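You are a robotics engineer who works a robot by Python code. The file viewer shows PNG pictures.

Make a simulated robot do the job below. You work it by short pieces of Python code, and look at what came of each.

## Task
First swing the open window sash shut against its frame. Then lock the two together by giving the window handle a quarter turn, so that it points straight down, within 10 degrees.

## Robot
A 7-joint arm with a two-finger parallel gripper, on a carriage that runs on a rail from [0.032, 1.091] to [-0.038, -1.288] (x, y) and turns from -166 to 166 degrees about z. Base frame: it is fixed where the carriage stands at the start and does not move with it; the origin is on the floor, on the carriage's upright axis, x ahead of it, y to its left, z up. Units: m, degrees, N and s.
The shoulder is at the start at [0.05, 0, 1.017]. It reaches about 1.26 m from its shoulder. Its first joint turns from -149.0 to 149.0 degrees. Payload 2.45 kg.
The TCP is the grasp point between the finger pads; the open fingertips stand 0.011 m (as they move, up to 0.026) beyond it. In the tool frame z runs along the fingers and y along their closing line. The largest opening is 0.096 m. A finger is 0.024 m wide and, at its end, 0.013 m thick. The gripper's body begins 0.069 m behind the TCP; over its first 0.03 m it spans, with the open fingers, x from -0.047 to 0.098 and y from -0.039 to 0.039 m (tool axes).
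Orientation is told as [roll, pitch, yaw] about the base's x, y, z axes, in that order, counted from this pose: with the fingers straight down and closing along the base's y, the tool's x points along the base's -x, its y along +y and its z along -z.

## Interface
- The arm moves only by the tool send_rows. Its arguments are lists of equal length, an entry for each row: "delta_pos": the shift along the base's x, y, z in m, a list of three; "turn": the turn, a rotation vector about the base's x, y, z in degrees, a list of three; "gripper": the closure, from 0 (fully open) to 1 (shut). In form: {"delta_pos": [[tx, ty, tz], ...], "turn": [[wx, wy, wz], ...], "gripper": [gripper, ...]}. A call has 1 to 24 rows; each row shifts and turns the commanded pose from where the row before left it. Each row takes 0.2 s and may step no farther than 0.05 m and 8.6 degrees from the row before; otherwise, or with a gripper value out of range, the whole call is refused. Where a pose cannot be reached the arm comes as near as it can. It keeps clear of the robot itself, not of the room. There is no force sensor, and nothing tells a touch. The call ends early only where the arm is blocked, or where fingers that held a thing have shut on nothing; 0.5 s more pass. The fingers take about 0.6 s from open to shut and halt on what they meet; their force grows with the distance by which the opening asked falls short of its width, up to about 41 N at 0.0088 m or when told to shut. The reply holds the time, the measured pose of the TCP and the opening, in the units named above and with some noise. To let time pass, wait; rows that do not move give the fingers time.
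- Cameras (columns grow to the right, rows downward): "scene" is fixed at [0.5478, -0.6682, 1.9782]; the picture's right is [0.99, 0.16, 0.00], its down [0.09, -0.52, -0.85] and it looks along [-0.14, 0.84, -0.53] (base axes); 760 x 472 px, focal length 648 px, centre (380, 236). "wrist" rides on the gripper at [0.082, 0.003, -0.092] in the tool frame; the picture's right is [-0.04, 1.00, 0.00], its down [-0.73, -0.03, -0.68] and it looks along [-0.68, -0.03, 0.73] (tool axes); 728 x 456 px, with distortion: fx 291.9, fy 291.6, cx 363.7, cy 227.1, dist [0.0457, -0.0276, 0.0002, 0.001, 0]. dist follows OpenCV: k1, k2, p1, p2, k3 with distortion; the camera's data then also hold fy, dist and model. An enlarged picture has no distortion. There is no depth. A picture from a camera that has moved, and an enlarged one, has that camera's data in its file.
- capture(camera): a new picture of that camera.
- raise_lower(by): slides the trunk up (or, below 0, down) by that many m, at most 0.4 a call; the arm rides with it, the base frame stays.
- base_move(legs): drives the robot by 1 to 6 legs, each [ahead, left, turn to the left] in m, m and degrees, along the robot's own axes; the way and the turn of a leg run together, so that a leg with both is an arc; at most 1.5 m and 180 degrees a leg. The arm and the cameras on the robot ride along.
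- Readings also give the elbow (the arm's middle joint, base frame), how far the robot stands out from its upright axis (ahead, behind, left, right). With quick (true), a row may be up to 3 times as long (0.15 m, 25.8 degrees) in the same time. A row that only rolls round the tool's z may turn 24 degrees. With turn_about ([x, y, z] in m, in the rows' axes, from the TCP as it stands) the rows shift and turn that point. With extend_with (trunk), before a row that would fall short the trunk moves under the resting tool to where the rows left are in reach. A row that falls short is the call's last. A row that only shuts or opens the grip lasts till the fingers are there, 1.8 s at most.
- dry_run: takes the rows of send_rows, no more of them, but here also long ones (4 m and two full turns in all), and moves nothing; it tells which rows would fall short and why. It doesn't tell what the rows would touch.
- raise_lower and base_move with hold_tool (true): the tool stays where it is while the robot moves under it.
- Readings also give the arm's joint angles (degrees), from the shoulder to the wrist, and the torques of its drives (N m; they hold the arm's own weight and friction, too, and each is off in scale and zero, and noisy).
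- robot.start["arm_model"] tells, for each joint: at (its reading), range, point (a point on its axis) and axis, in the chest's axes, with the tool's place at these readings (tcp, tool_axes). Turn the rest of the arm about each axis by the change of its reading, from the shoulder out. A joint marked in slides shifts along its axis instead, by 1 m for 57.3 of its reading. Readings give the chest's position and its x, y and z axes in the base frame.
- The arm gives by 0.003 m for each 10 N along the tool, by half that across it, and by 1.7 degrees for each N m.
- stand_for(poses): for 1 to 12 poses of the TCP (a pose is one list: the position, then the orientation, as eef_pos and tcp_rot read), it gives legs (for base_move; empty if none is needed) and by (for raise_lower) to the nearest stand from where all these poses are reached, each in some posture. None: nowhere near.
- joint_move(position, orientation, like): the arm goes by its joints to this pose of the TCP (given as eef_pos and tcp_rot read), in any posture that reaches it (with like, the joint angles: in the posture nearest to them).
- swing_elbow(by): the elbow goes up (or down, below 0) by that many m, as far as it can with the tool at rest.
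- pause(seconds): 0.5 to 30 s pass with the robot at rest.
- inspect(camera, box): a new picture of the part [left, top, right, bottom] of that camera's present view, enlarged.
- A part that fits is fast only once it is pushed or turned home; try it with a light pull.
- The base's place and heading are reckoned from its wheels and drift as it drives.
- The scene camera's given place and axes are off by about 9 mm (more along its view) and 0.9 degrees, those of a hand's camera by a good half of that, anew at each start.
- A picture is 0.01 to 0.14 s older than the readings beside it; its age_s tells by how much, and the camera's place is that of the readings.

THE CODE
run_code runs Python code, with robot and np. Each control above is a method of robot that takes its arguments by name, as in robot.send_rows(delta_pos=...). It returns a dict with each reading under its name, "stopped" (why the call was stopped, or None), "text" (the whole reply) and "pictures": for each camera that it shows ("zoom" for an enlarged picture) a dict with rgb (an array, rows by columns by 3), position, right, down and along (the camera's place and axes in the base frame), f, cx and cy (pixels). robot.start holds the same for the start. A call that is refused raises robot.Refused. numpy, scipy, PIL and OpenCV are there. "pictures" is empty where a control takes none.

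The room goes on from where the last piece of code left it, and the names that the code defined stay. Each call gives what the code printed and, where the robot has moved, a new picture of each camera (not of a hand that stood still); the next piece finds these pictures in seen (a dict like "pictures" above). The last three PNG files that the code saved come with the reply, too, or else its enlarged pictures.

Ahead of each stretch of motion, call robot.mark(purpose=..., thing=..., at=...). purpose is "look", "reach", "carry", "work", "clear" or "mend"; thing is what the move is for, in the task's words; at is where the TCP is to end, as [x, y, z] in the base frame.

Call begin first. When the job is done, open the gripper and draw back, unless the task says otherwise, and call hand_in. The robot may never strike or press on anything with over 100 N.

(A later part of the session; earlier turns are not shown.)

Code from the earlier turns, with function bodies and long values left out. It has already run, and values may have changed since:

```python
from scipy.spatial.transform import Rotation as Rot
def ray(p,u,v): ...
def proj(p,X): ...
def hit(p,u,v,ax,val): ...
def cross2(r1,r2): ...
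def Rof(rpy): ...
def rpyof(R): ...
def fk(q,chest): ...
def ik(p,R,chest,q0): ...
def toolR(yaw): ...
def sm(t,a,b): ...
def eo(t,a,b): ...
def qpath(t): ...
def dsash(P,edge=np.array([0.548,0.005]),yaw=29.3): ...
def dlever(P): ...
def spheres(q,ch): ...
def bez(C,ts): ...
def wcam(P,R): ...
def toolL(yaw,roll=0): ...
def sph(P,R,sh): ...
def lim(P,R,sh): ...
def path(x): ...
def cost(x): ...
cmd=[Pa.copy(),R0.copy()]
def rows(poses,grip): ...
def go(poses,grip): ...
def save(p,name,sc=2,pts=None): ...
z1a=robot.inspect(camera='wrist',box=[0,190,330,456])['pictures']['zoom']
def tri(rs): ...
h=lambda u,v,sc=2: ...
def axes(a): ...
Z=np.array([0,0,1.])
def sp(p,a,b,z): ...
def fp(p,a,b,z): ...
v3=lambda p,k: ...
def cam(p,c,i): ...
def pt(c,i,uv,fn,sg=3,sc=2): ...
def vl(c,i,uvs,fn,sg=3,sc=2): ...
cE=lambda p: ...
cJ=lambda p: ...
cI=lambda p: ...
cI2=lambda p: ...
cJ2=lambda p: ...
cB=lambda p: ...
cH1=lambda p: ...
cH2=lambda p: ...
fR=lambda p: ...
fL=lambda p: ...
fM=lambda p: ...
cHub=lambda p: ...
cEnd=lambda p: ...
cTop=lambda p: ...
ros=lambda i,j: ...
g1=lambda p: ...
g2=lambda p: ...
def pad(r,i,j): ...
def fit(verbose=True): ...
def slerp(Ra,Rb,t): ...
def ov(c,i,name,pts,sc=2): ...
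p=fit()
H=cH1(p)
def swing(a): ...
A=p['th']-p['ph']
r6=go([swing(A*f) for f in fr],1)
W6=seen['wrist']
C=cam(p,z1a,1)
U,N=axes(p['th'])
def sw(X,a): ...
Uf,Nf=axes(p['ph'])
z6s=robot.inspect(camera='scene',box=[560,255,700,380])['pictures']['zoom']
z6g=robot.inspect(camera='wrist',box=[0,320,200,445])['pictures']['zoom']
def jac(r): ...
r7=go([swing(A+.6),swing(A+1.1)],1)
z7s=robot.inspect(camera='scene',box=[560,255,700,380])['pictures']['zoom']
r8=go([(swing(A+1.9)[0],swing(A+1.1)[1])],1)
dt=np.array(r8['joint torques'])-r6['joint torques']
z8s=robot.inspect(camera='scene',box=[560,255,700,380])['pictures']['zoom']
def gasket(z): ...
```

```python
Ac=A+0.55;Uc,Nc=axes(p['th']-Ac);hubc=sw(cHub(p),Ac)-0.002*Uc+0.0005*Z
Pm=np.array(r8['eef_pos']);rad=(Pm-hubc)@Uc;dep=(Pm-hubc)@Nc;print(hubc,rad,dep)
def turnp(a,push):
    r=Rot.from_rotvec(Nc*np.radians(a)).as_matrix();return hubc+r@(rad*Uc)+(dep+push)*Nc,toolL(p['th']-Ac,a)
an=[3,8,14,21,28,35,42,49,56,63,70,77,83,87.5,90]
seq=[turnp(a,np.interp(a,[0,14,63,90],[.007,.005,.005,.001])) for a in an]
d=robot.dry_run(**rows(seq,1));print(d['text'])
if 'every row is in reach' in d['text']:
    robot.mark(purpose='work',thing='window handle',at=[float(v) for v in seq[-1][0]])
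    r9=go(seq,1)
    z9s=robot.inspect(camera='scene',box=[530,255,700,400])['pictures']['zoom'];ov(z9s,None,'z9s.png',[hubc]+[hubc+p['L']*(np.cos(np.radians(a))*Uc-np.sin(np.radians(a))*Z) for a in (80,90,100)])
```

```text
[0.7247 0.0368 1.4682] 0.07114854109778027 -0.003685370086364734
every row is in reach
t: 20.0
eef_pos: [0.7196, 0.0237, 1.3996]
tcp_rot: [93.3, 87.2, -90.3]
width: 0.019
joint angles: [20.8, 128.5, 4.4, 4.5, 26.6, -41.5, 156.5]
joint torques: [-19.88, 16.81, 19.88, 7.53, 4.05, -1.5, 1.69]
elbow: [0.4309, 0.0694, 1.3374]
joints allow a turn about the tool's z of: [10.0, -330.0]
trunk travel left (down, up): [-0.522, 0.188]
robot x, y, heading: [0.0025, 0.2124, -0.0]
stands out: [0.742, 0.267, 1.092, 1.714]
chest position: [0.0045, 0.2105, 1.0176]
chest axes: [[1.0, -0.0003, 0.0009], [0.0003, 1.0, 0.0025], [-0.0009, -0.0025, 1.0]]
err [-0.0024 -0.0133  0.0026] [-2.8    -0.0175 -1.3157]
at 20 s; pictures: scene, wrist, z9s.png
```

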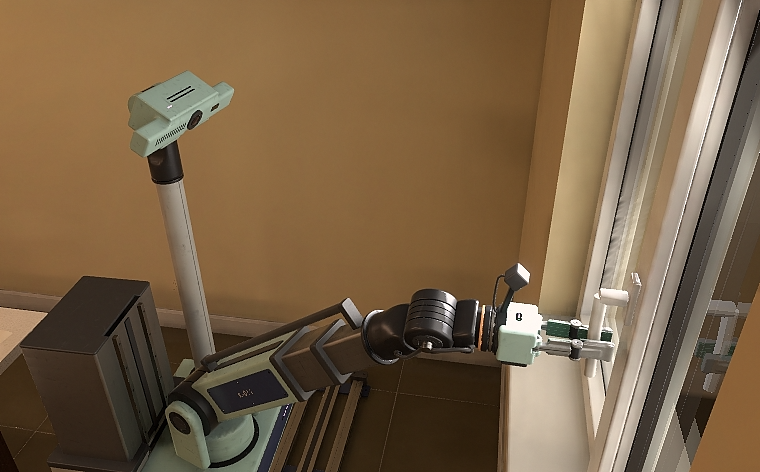

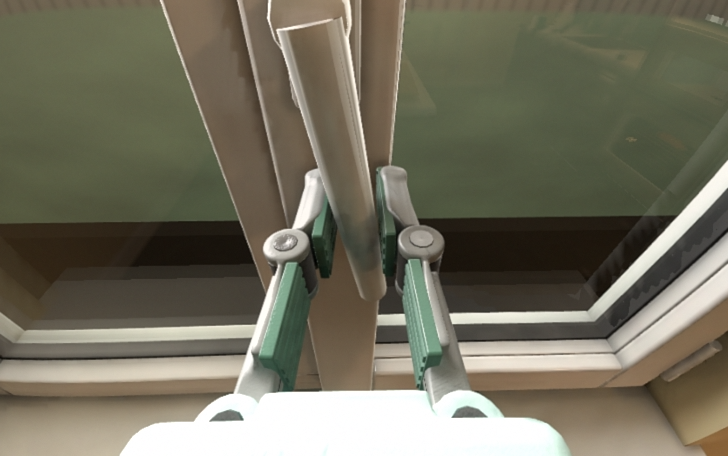

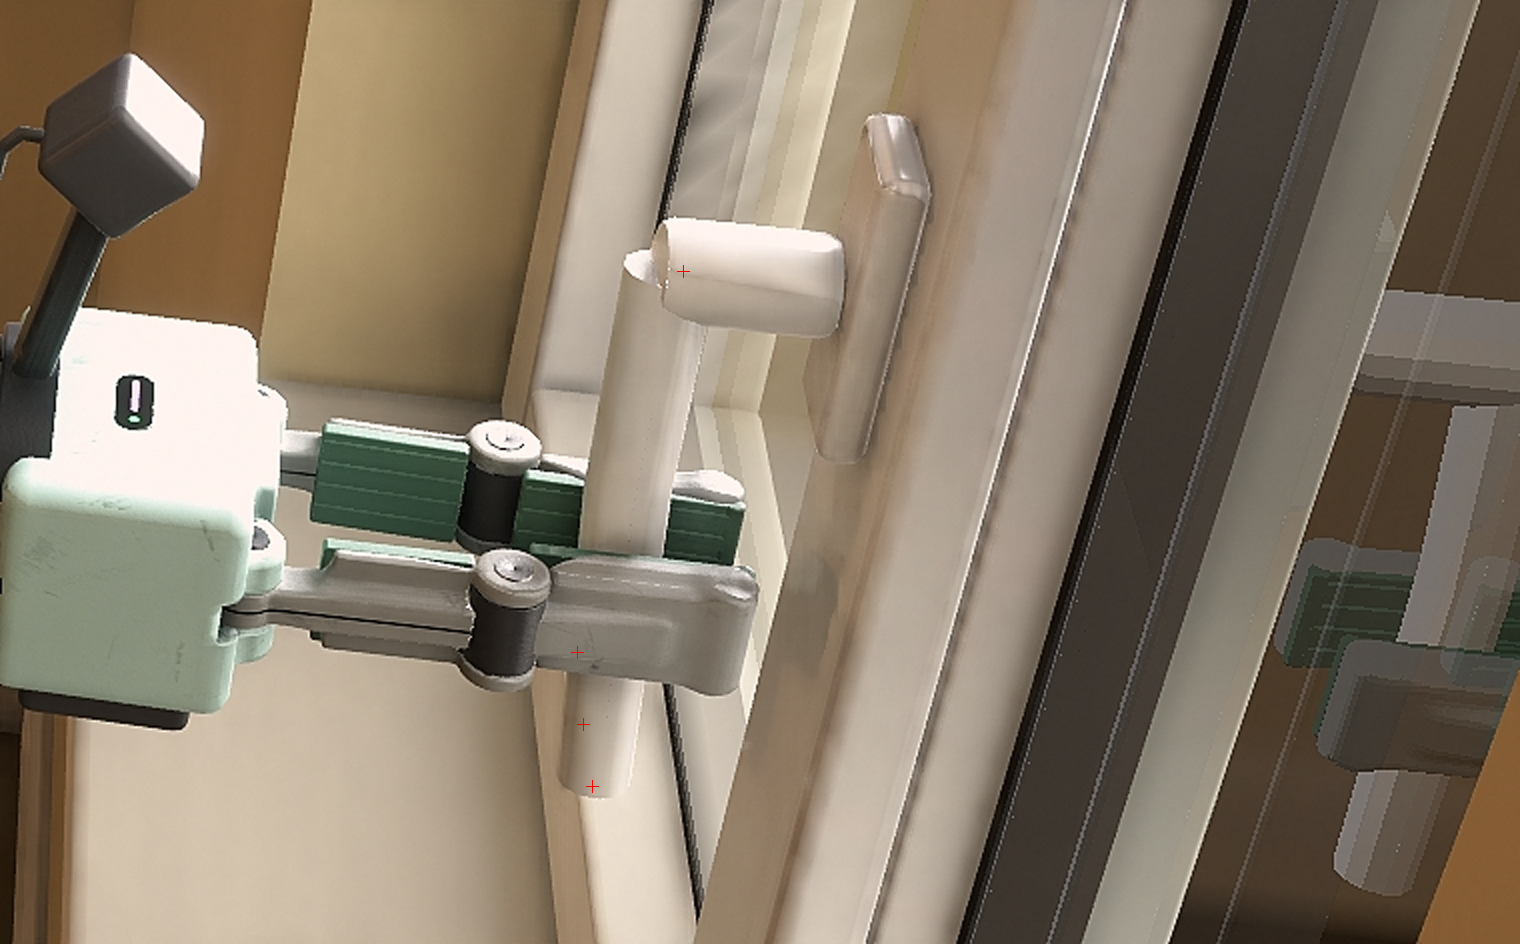

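```python
S9=seen['scene'];W9=seen['wrist']
def endp(a): return hubc+p['L']*(np.cos(np.radians(a))*Uc-np.sin(np.radians(a))*Z)
ov(W9,9,'w9.png',[hubc-p['dt']*Nc]+[endp(a) for a in (70,80,90,100)])
z9t=robot.inspect(camera='scene',box=[560,255,700,380])['pictures']['zoom'];print(gasket(z9t))
print(proj(cam(p,W9,9),[endp(a) for a in (70,80,90,100)])*2+.5)
print(proj(cam(p,z9s,None),[endp(a) for a in (70,80,90,100)])*2+.5)
dt=np.array(r9['joint torques'])-[-1,20,27,14,0.3,1.2,0.5];print(np.linalg.lstsq(jac(r9),dt,rcond=None)[0])
```

```text
578.5797245550617
[[818.4718 567.8464]
 [740.859  580.9157]
 [663.1873 585.9445]
 [583.8825 583.1182]]
[[604.5849 835.0806]
 [592.4643 785.7833]
 [583.4122 724.0323]
 [577.4644 652.0638]]
[ 7.0416 28.1773 -6.609   1.1649 -0.491  -1.1944]
at 20 s; pictures: w9.png
```

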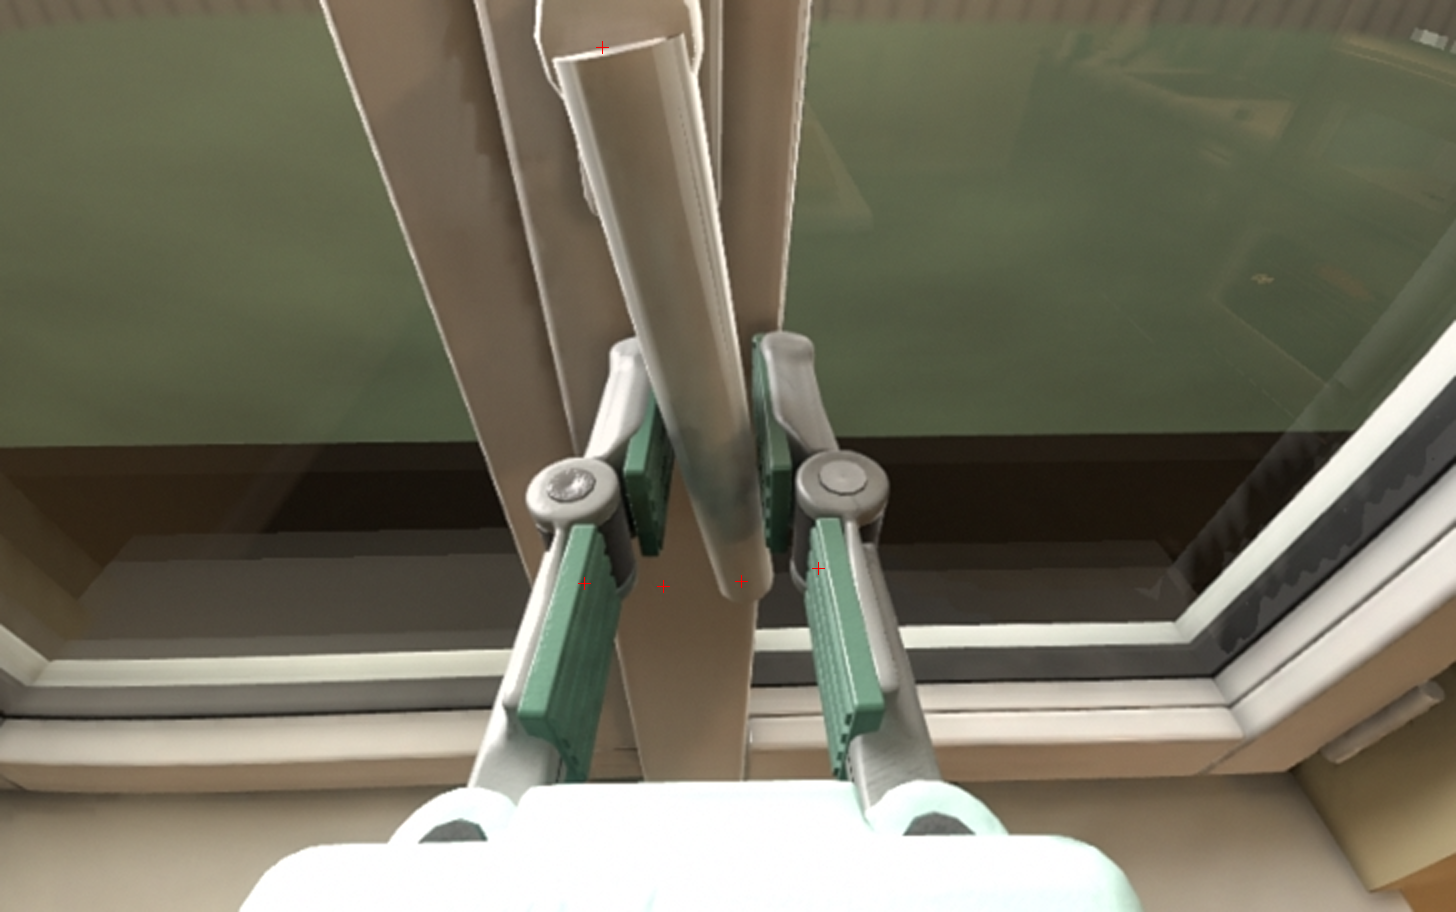

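```python
P9,R9=cmd[0].copy(),cmd[1].copy()
seq=[(P9-k*Uc,R9) for k in (.0035,.007,.010)]
robot.mark(purpose='work',thing='window handle',at=[float(v) for v in P9])
r10=go(seq,1)
dt=np.array(r10['joint torques'])-[-1,20,27,14,0.3,1.2,0.5];print(np.linalg.lstsq(jac(r10),dt,rcond=None)[0])
W10=robot.capture(camera='wrist')['pictures']['wrist']
ov(W10,10,'w10.png',[hubc-p['dt']*Nc]+[endp(a) for a in (70,80,90,100)])
print(proj(cam(p,W10,10),[endp(a) for a in (70,80,90,100)])*2+.5)
```

```text
t: 21.0
eef_pos: [0.7203, 0.0324, 1.3976]
tcp_rot: [100.9, 87.8, -82.4]
width: 0.0164
joint angles: [20.0, 128.5, 4.3, 4.3, 26.0, -41.0, 157.6]
joint torques: [-23.55, 20.86, 22.8, 9.42, 4.56, -0.92, 1.23]
elbow: [0.4252, 0.0757, 1.3327]
joints allow a turn about the tool's z of: [10.0, -330.0]
trunk travel left (down, up): [-0.522, 0.188]
robot x, y, heading: [0.0025, 0.2124, -0.0]
stands out: [0.742, 0.267, 1.092, 1.714]
chest position: [0.0053, 0.2097, 1.0166]
chest axes: [[1.0, -0.0003, 0.0007], [0.0003, 1.0, 0.0032], [-0.0007, -0.0032, 1.0]]
err [-0.0021 -0.0145  0.0006] [-2.178  -0.3103 -1.0159]
[ 7.5386 34.0434 -1.3166  0.7266 -0.2863 -1.4099]
[[850.6288 564.4038]
 [771.1826 578.0988]
 [692.372  583.4836]
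 [612.5531 580.8121]]
at 21 s; pictures: scene, wrist, w10.png
```

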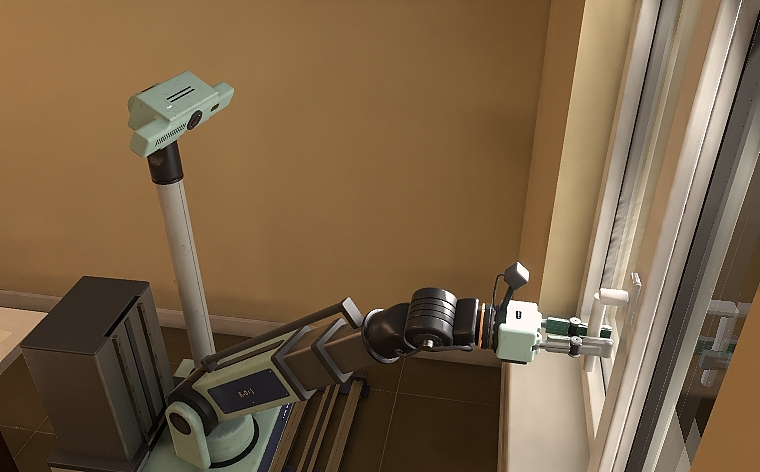

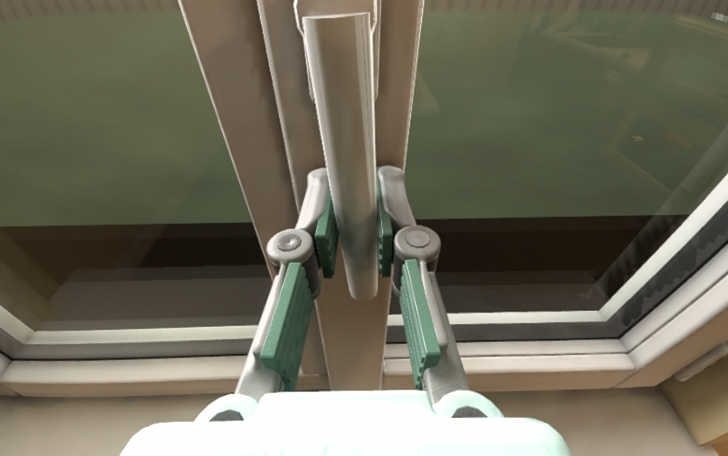

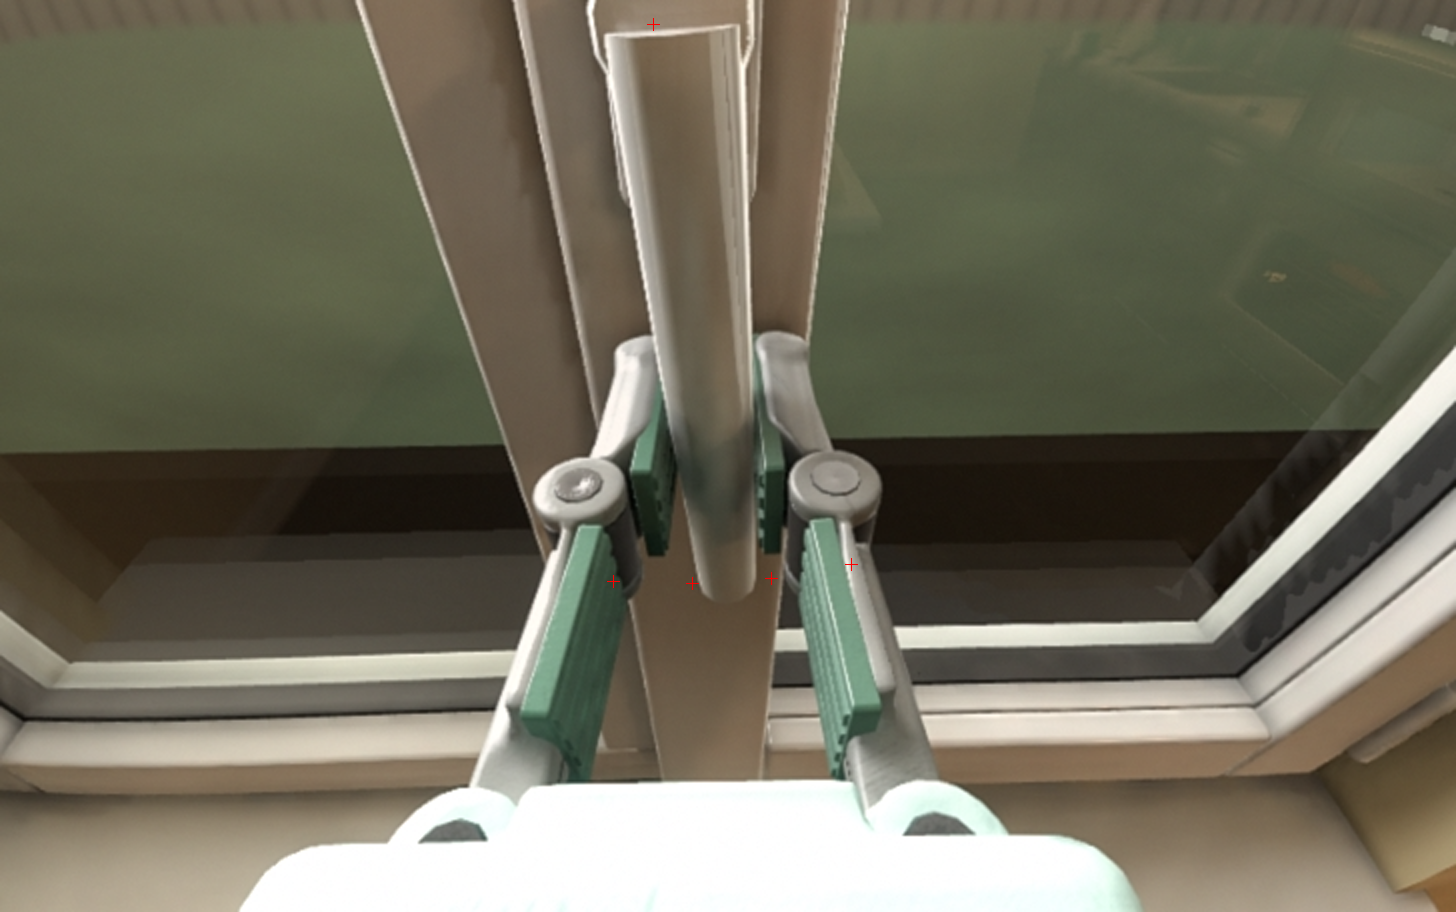

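```python
Pm=np.array(r10['eef_pos']);Rm=toolL(p['th']-Ac,87.5)
seq=[((cmd[0]+Pm)/2,slerp(cmd[1],Rm,.5)),(Pm,Rm),(Pm-0.005*Nc,Rm)]
robot.mark(purpose='work',thing='window handle',at=[float(v) for v in seq[-1][0]])
r11=go(seq,1)
dt=np.array(r11['joint torques'])-[-1,20,27,14,0.3,1.2,0.5];print(np.linalg.lstsq(jac(r11),dt,rcond=None)[0])
z11=robot.inspect(camera='scene',box=[560,255,700,380])['pictures']['zoom'];print(gasket(z11))
```

```text
t: 21.9
eef_pos: [0.7176, 0.0318, 1.398]
tcp_rot: [95.4, 87.0, -86.9]
width: 0.016
joint angles: [21.2, 128.5, 4.3, 4.4, 28.9, -41.9, 154.7]
joint torques: [-0.48, 19.76, 23.12, 9.65, 0.31, 0.7, 0.67]
elbow: [0.4275, 0.0694, 1.3336]
joints allow a turn about the tool's z of: [10.0, -320.0]
trunk travel left (down, up): [-0.522, 0.188]
robot x, y, heading: [0.0025, 0.2128, 0.1]
stands out: [0.74, 0.267, 1.092, 1.714]
chest position: [0.0067, 0.2128, 1.0169]
chest axes: [[1.0, 0.0014, -0.0002], [-0.0014, 1.0, 0.0], [0.0002, 0.0, 1.0]]
err [ 0.0023 -0.0008  0.0004] [-0.4976 -0.2625 -0.0098]
[-3.7155  0.2135 -2.1589  0.1725  0.0589  0.0157]
573.8291961249403
at 22 s; pictures: scene, wrist, 053_zoom.png
```

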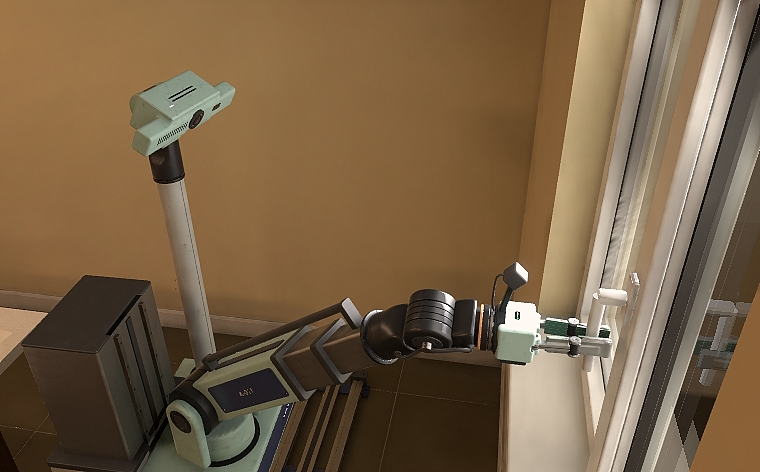

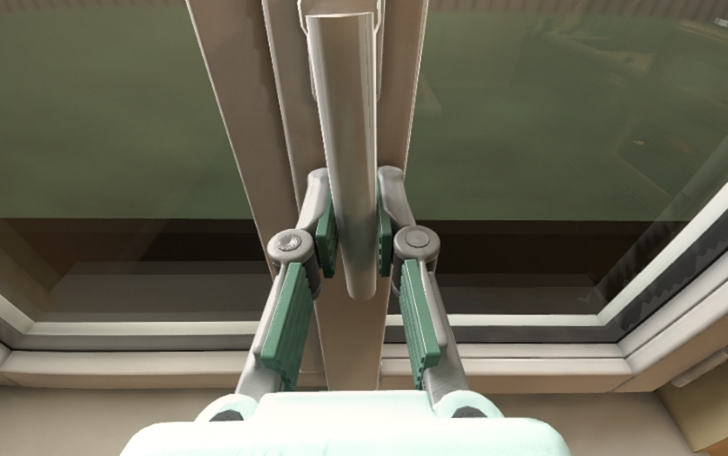

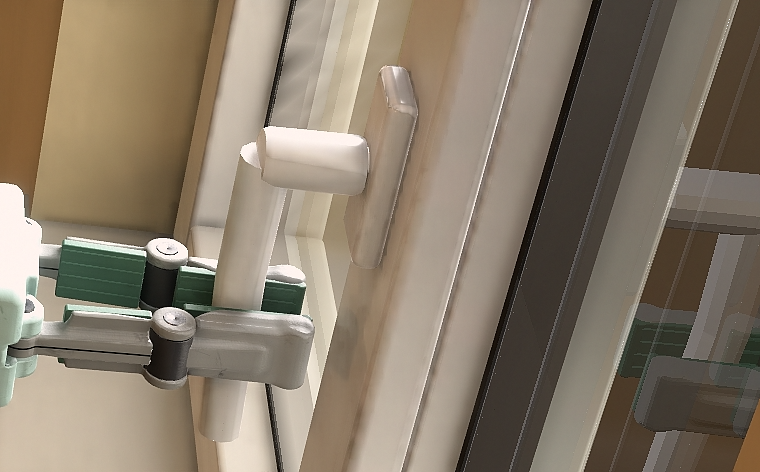

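```python
seq=[(Pm-0.009*Nc,Rm)]
robot.mark(purpose='work',thing='window handle',at=[float(v) for v in seq[-1][0]])
r12=go(seq,1)
dt=np.array(r12['joint torques'])-[-1,20,27,14,0.3,1.2,0.5];print(np.linalg.lstsq(jac(r12),dt,rcond=None)[0])
z12=robot.inspect(camera='scene',box=[560,255,700,380])['pictures']['zoom'];print(gasket(z12))
```

```text
t: 22.4
eef_pos: [0.7176, 0.0318, 1.398]
tcp_rot: [95.3, 86.9, -86.9]
width: 0.016
joint angles: [21.2, 128.6, 4.3, 4.3, 29.1, -42.0, 154.6]
joint torques: [1.17, 21.05, 14.83, 1.38, 0.18, 0.32, 0.59]
elbow: [0.4268, 0.065, 1.3364]
joints allow a turn about the tool's z of: [10.0, -320.0]
trunk travel left (down, up): [-0.522, 0.188]
robot x, y, heading: [0.0025, 0.2126, -0.0]
stands out: [0.74, 0.267, 1.092, 1.714]
chest position: [0.007, 0.2124, 1.0184]
chest axes: [[1.0, 0.0004, -0.0013], [-0.0004, 1.0, -0.0001], [0.0013, 0.0001, 1.0]]
err [ 0.0063 -0.001   0.0004] [-0.5975 -0.2631  0.0902]
[-12.5925  -0.1658  -5.2382   0.0809  -0.1991   0.2176]
573.8193080389323
at 22 s; pictures: scene, wrist, 056_zoom.png
```

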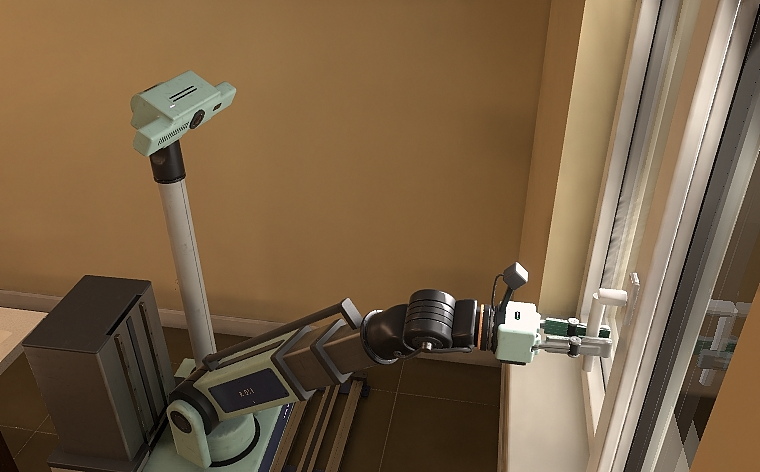

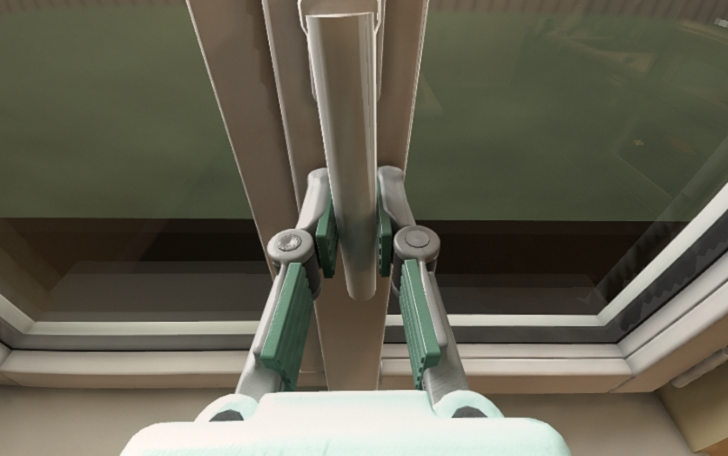

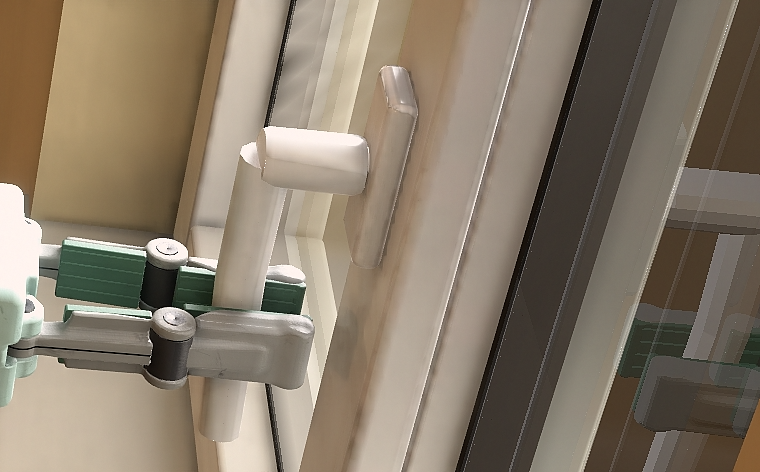

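```python
seq=[(Pm,Rm),(Pm,Rm)]+[(Pm-k*Nc-k*.15*Z,Rm) for k in (.015,.045,.08,.108,.12)]
g=[1,.3,0,0,0,0,0]
d=robot.dry_run(**rows(seq,g));print(d['text'])
if 'every row is in reach' in d['text']:
    robot.mark(purpose='clear',thing='window handle',at=[float(v) for v in seq[-1][0]])
    r13=go(seq,g)
    z13=robot.inspect(camera='scene',box=[560,255,700,380])['pictures']['zoom'];print(gasket(z13))
    z13w=robot.inspect(camera='wrist',box=[240,0,460,200])['pictures']['zoom'];ov(z13w,11,'z13w.png',[hubc-p['dt']*Nc]+[endp(a) for a in (80,90,100)])
    print(proj(cam(p,z13w,11),[hubc-p['dt']*Nc]+[endp(a) for a in (80,90,100)])*2+.5)
```

```text
every row is in reach
t: 24.8
eef_pos: [0.5991, 0.0351, 1.3791]
tcp_rot: [94.5, 87.2, -87.8]
width: 0.0954
joint angles: [27.1, 134.5, 1.6, 1.6, 33.6, -49.5, 154.0]
joint torques: [-1.98, 16.19, 30.94, 16.88, 0.28, 1.5, 0.46]
elbow: [0.3173, 0.0757, 1.3063]
joints allow a turn about the tool's z of: [10.0, -320.0]
trunk travel left (down, up): [-0.522, 0.188]
robot x, y, heading: [0.0025, 0.2125, -0.0]
stands out: [0.607, 0.267, 1.092, 1.714]
chest position: [0.0062, 0.2117, 1.0174]
chest axes: [[1.0, 0.0, 0.0], [0.0, 1.0, 0.0], [0.0, 0.0, 1.0]]
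err [-0.0013 -0.0021 -0.0005] [-0.2999 -0.2078 -0.0112]
573.842631766123
[[ 709.2676 -296.1384]
 [ 849.9752  674.2803]
 [ 728.6354  682.5257]
 [ 606.6862  671.3286]]
at 25 s; pictures: scene, wrist, z13w.png
```

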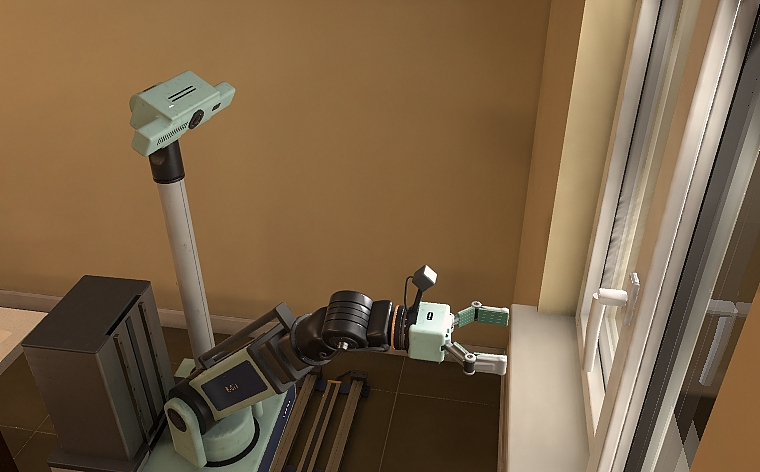

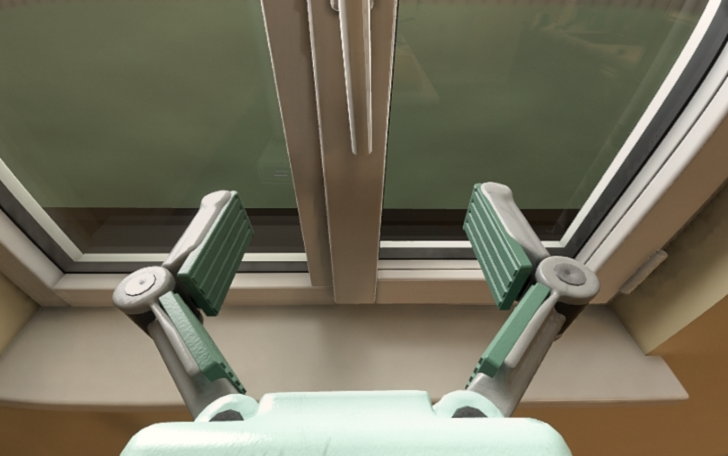

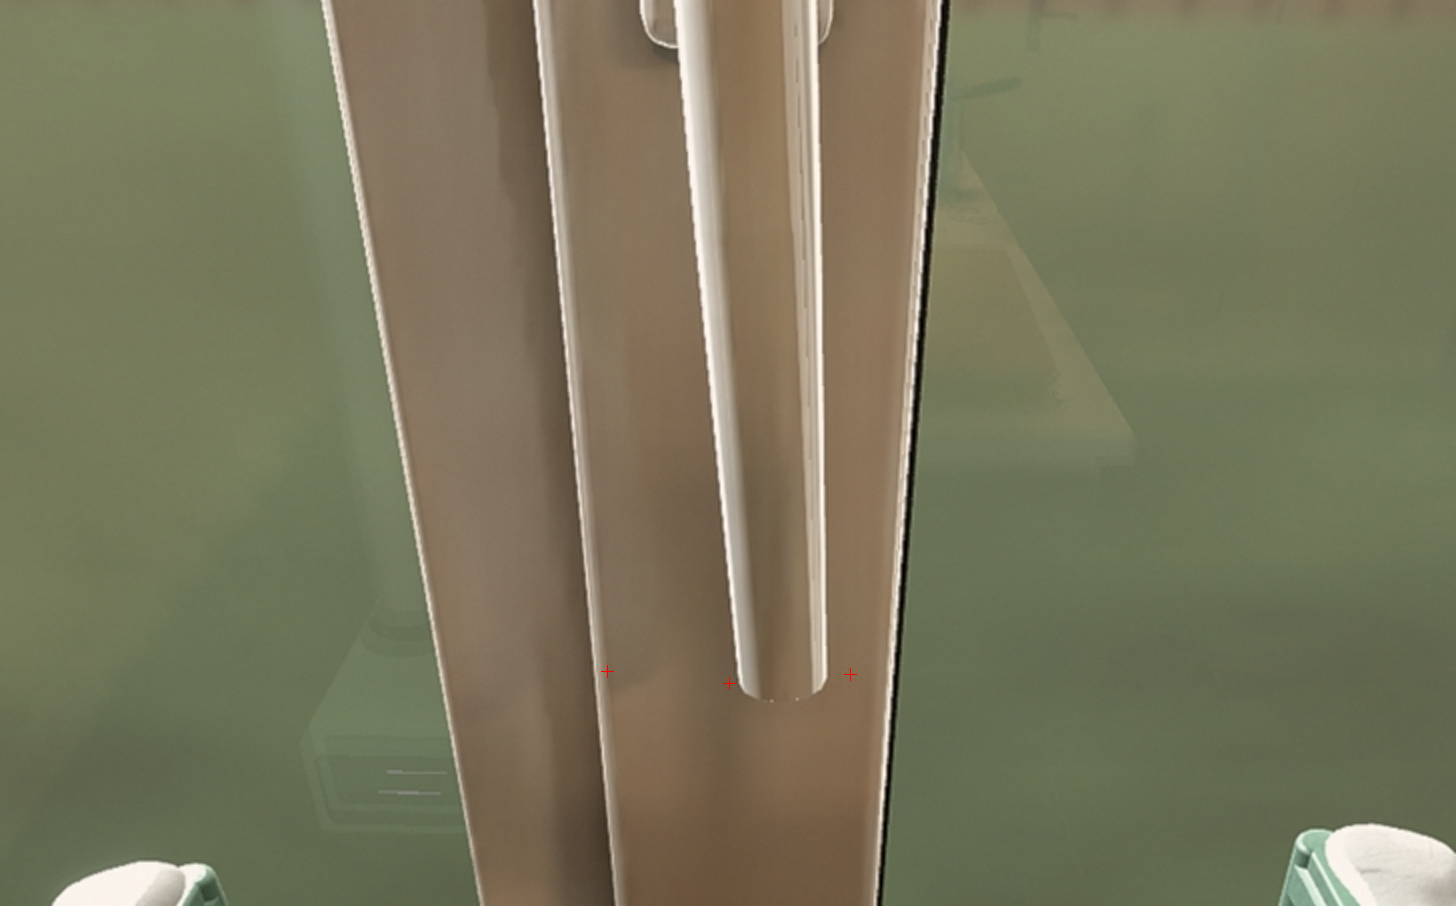

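Request:
hand_in()

```text
Handed in.
```

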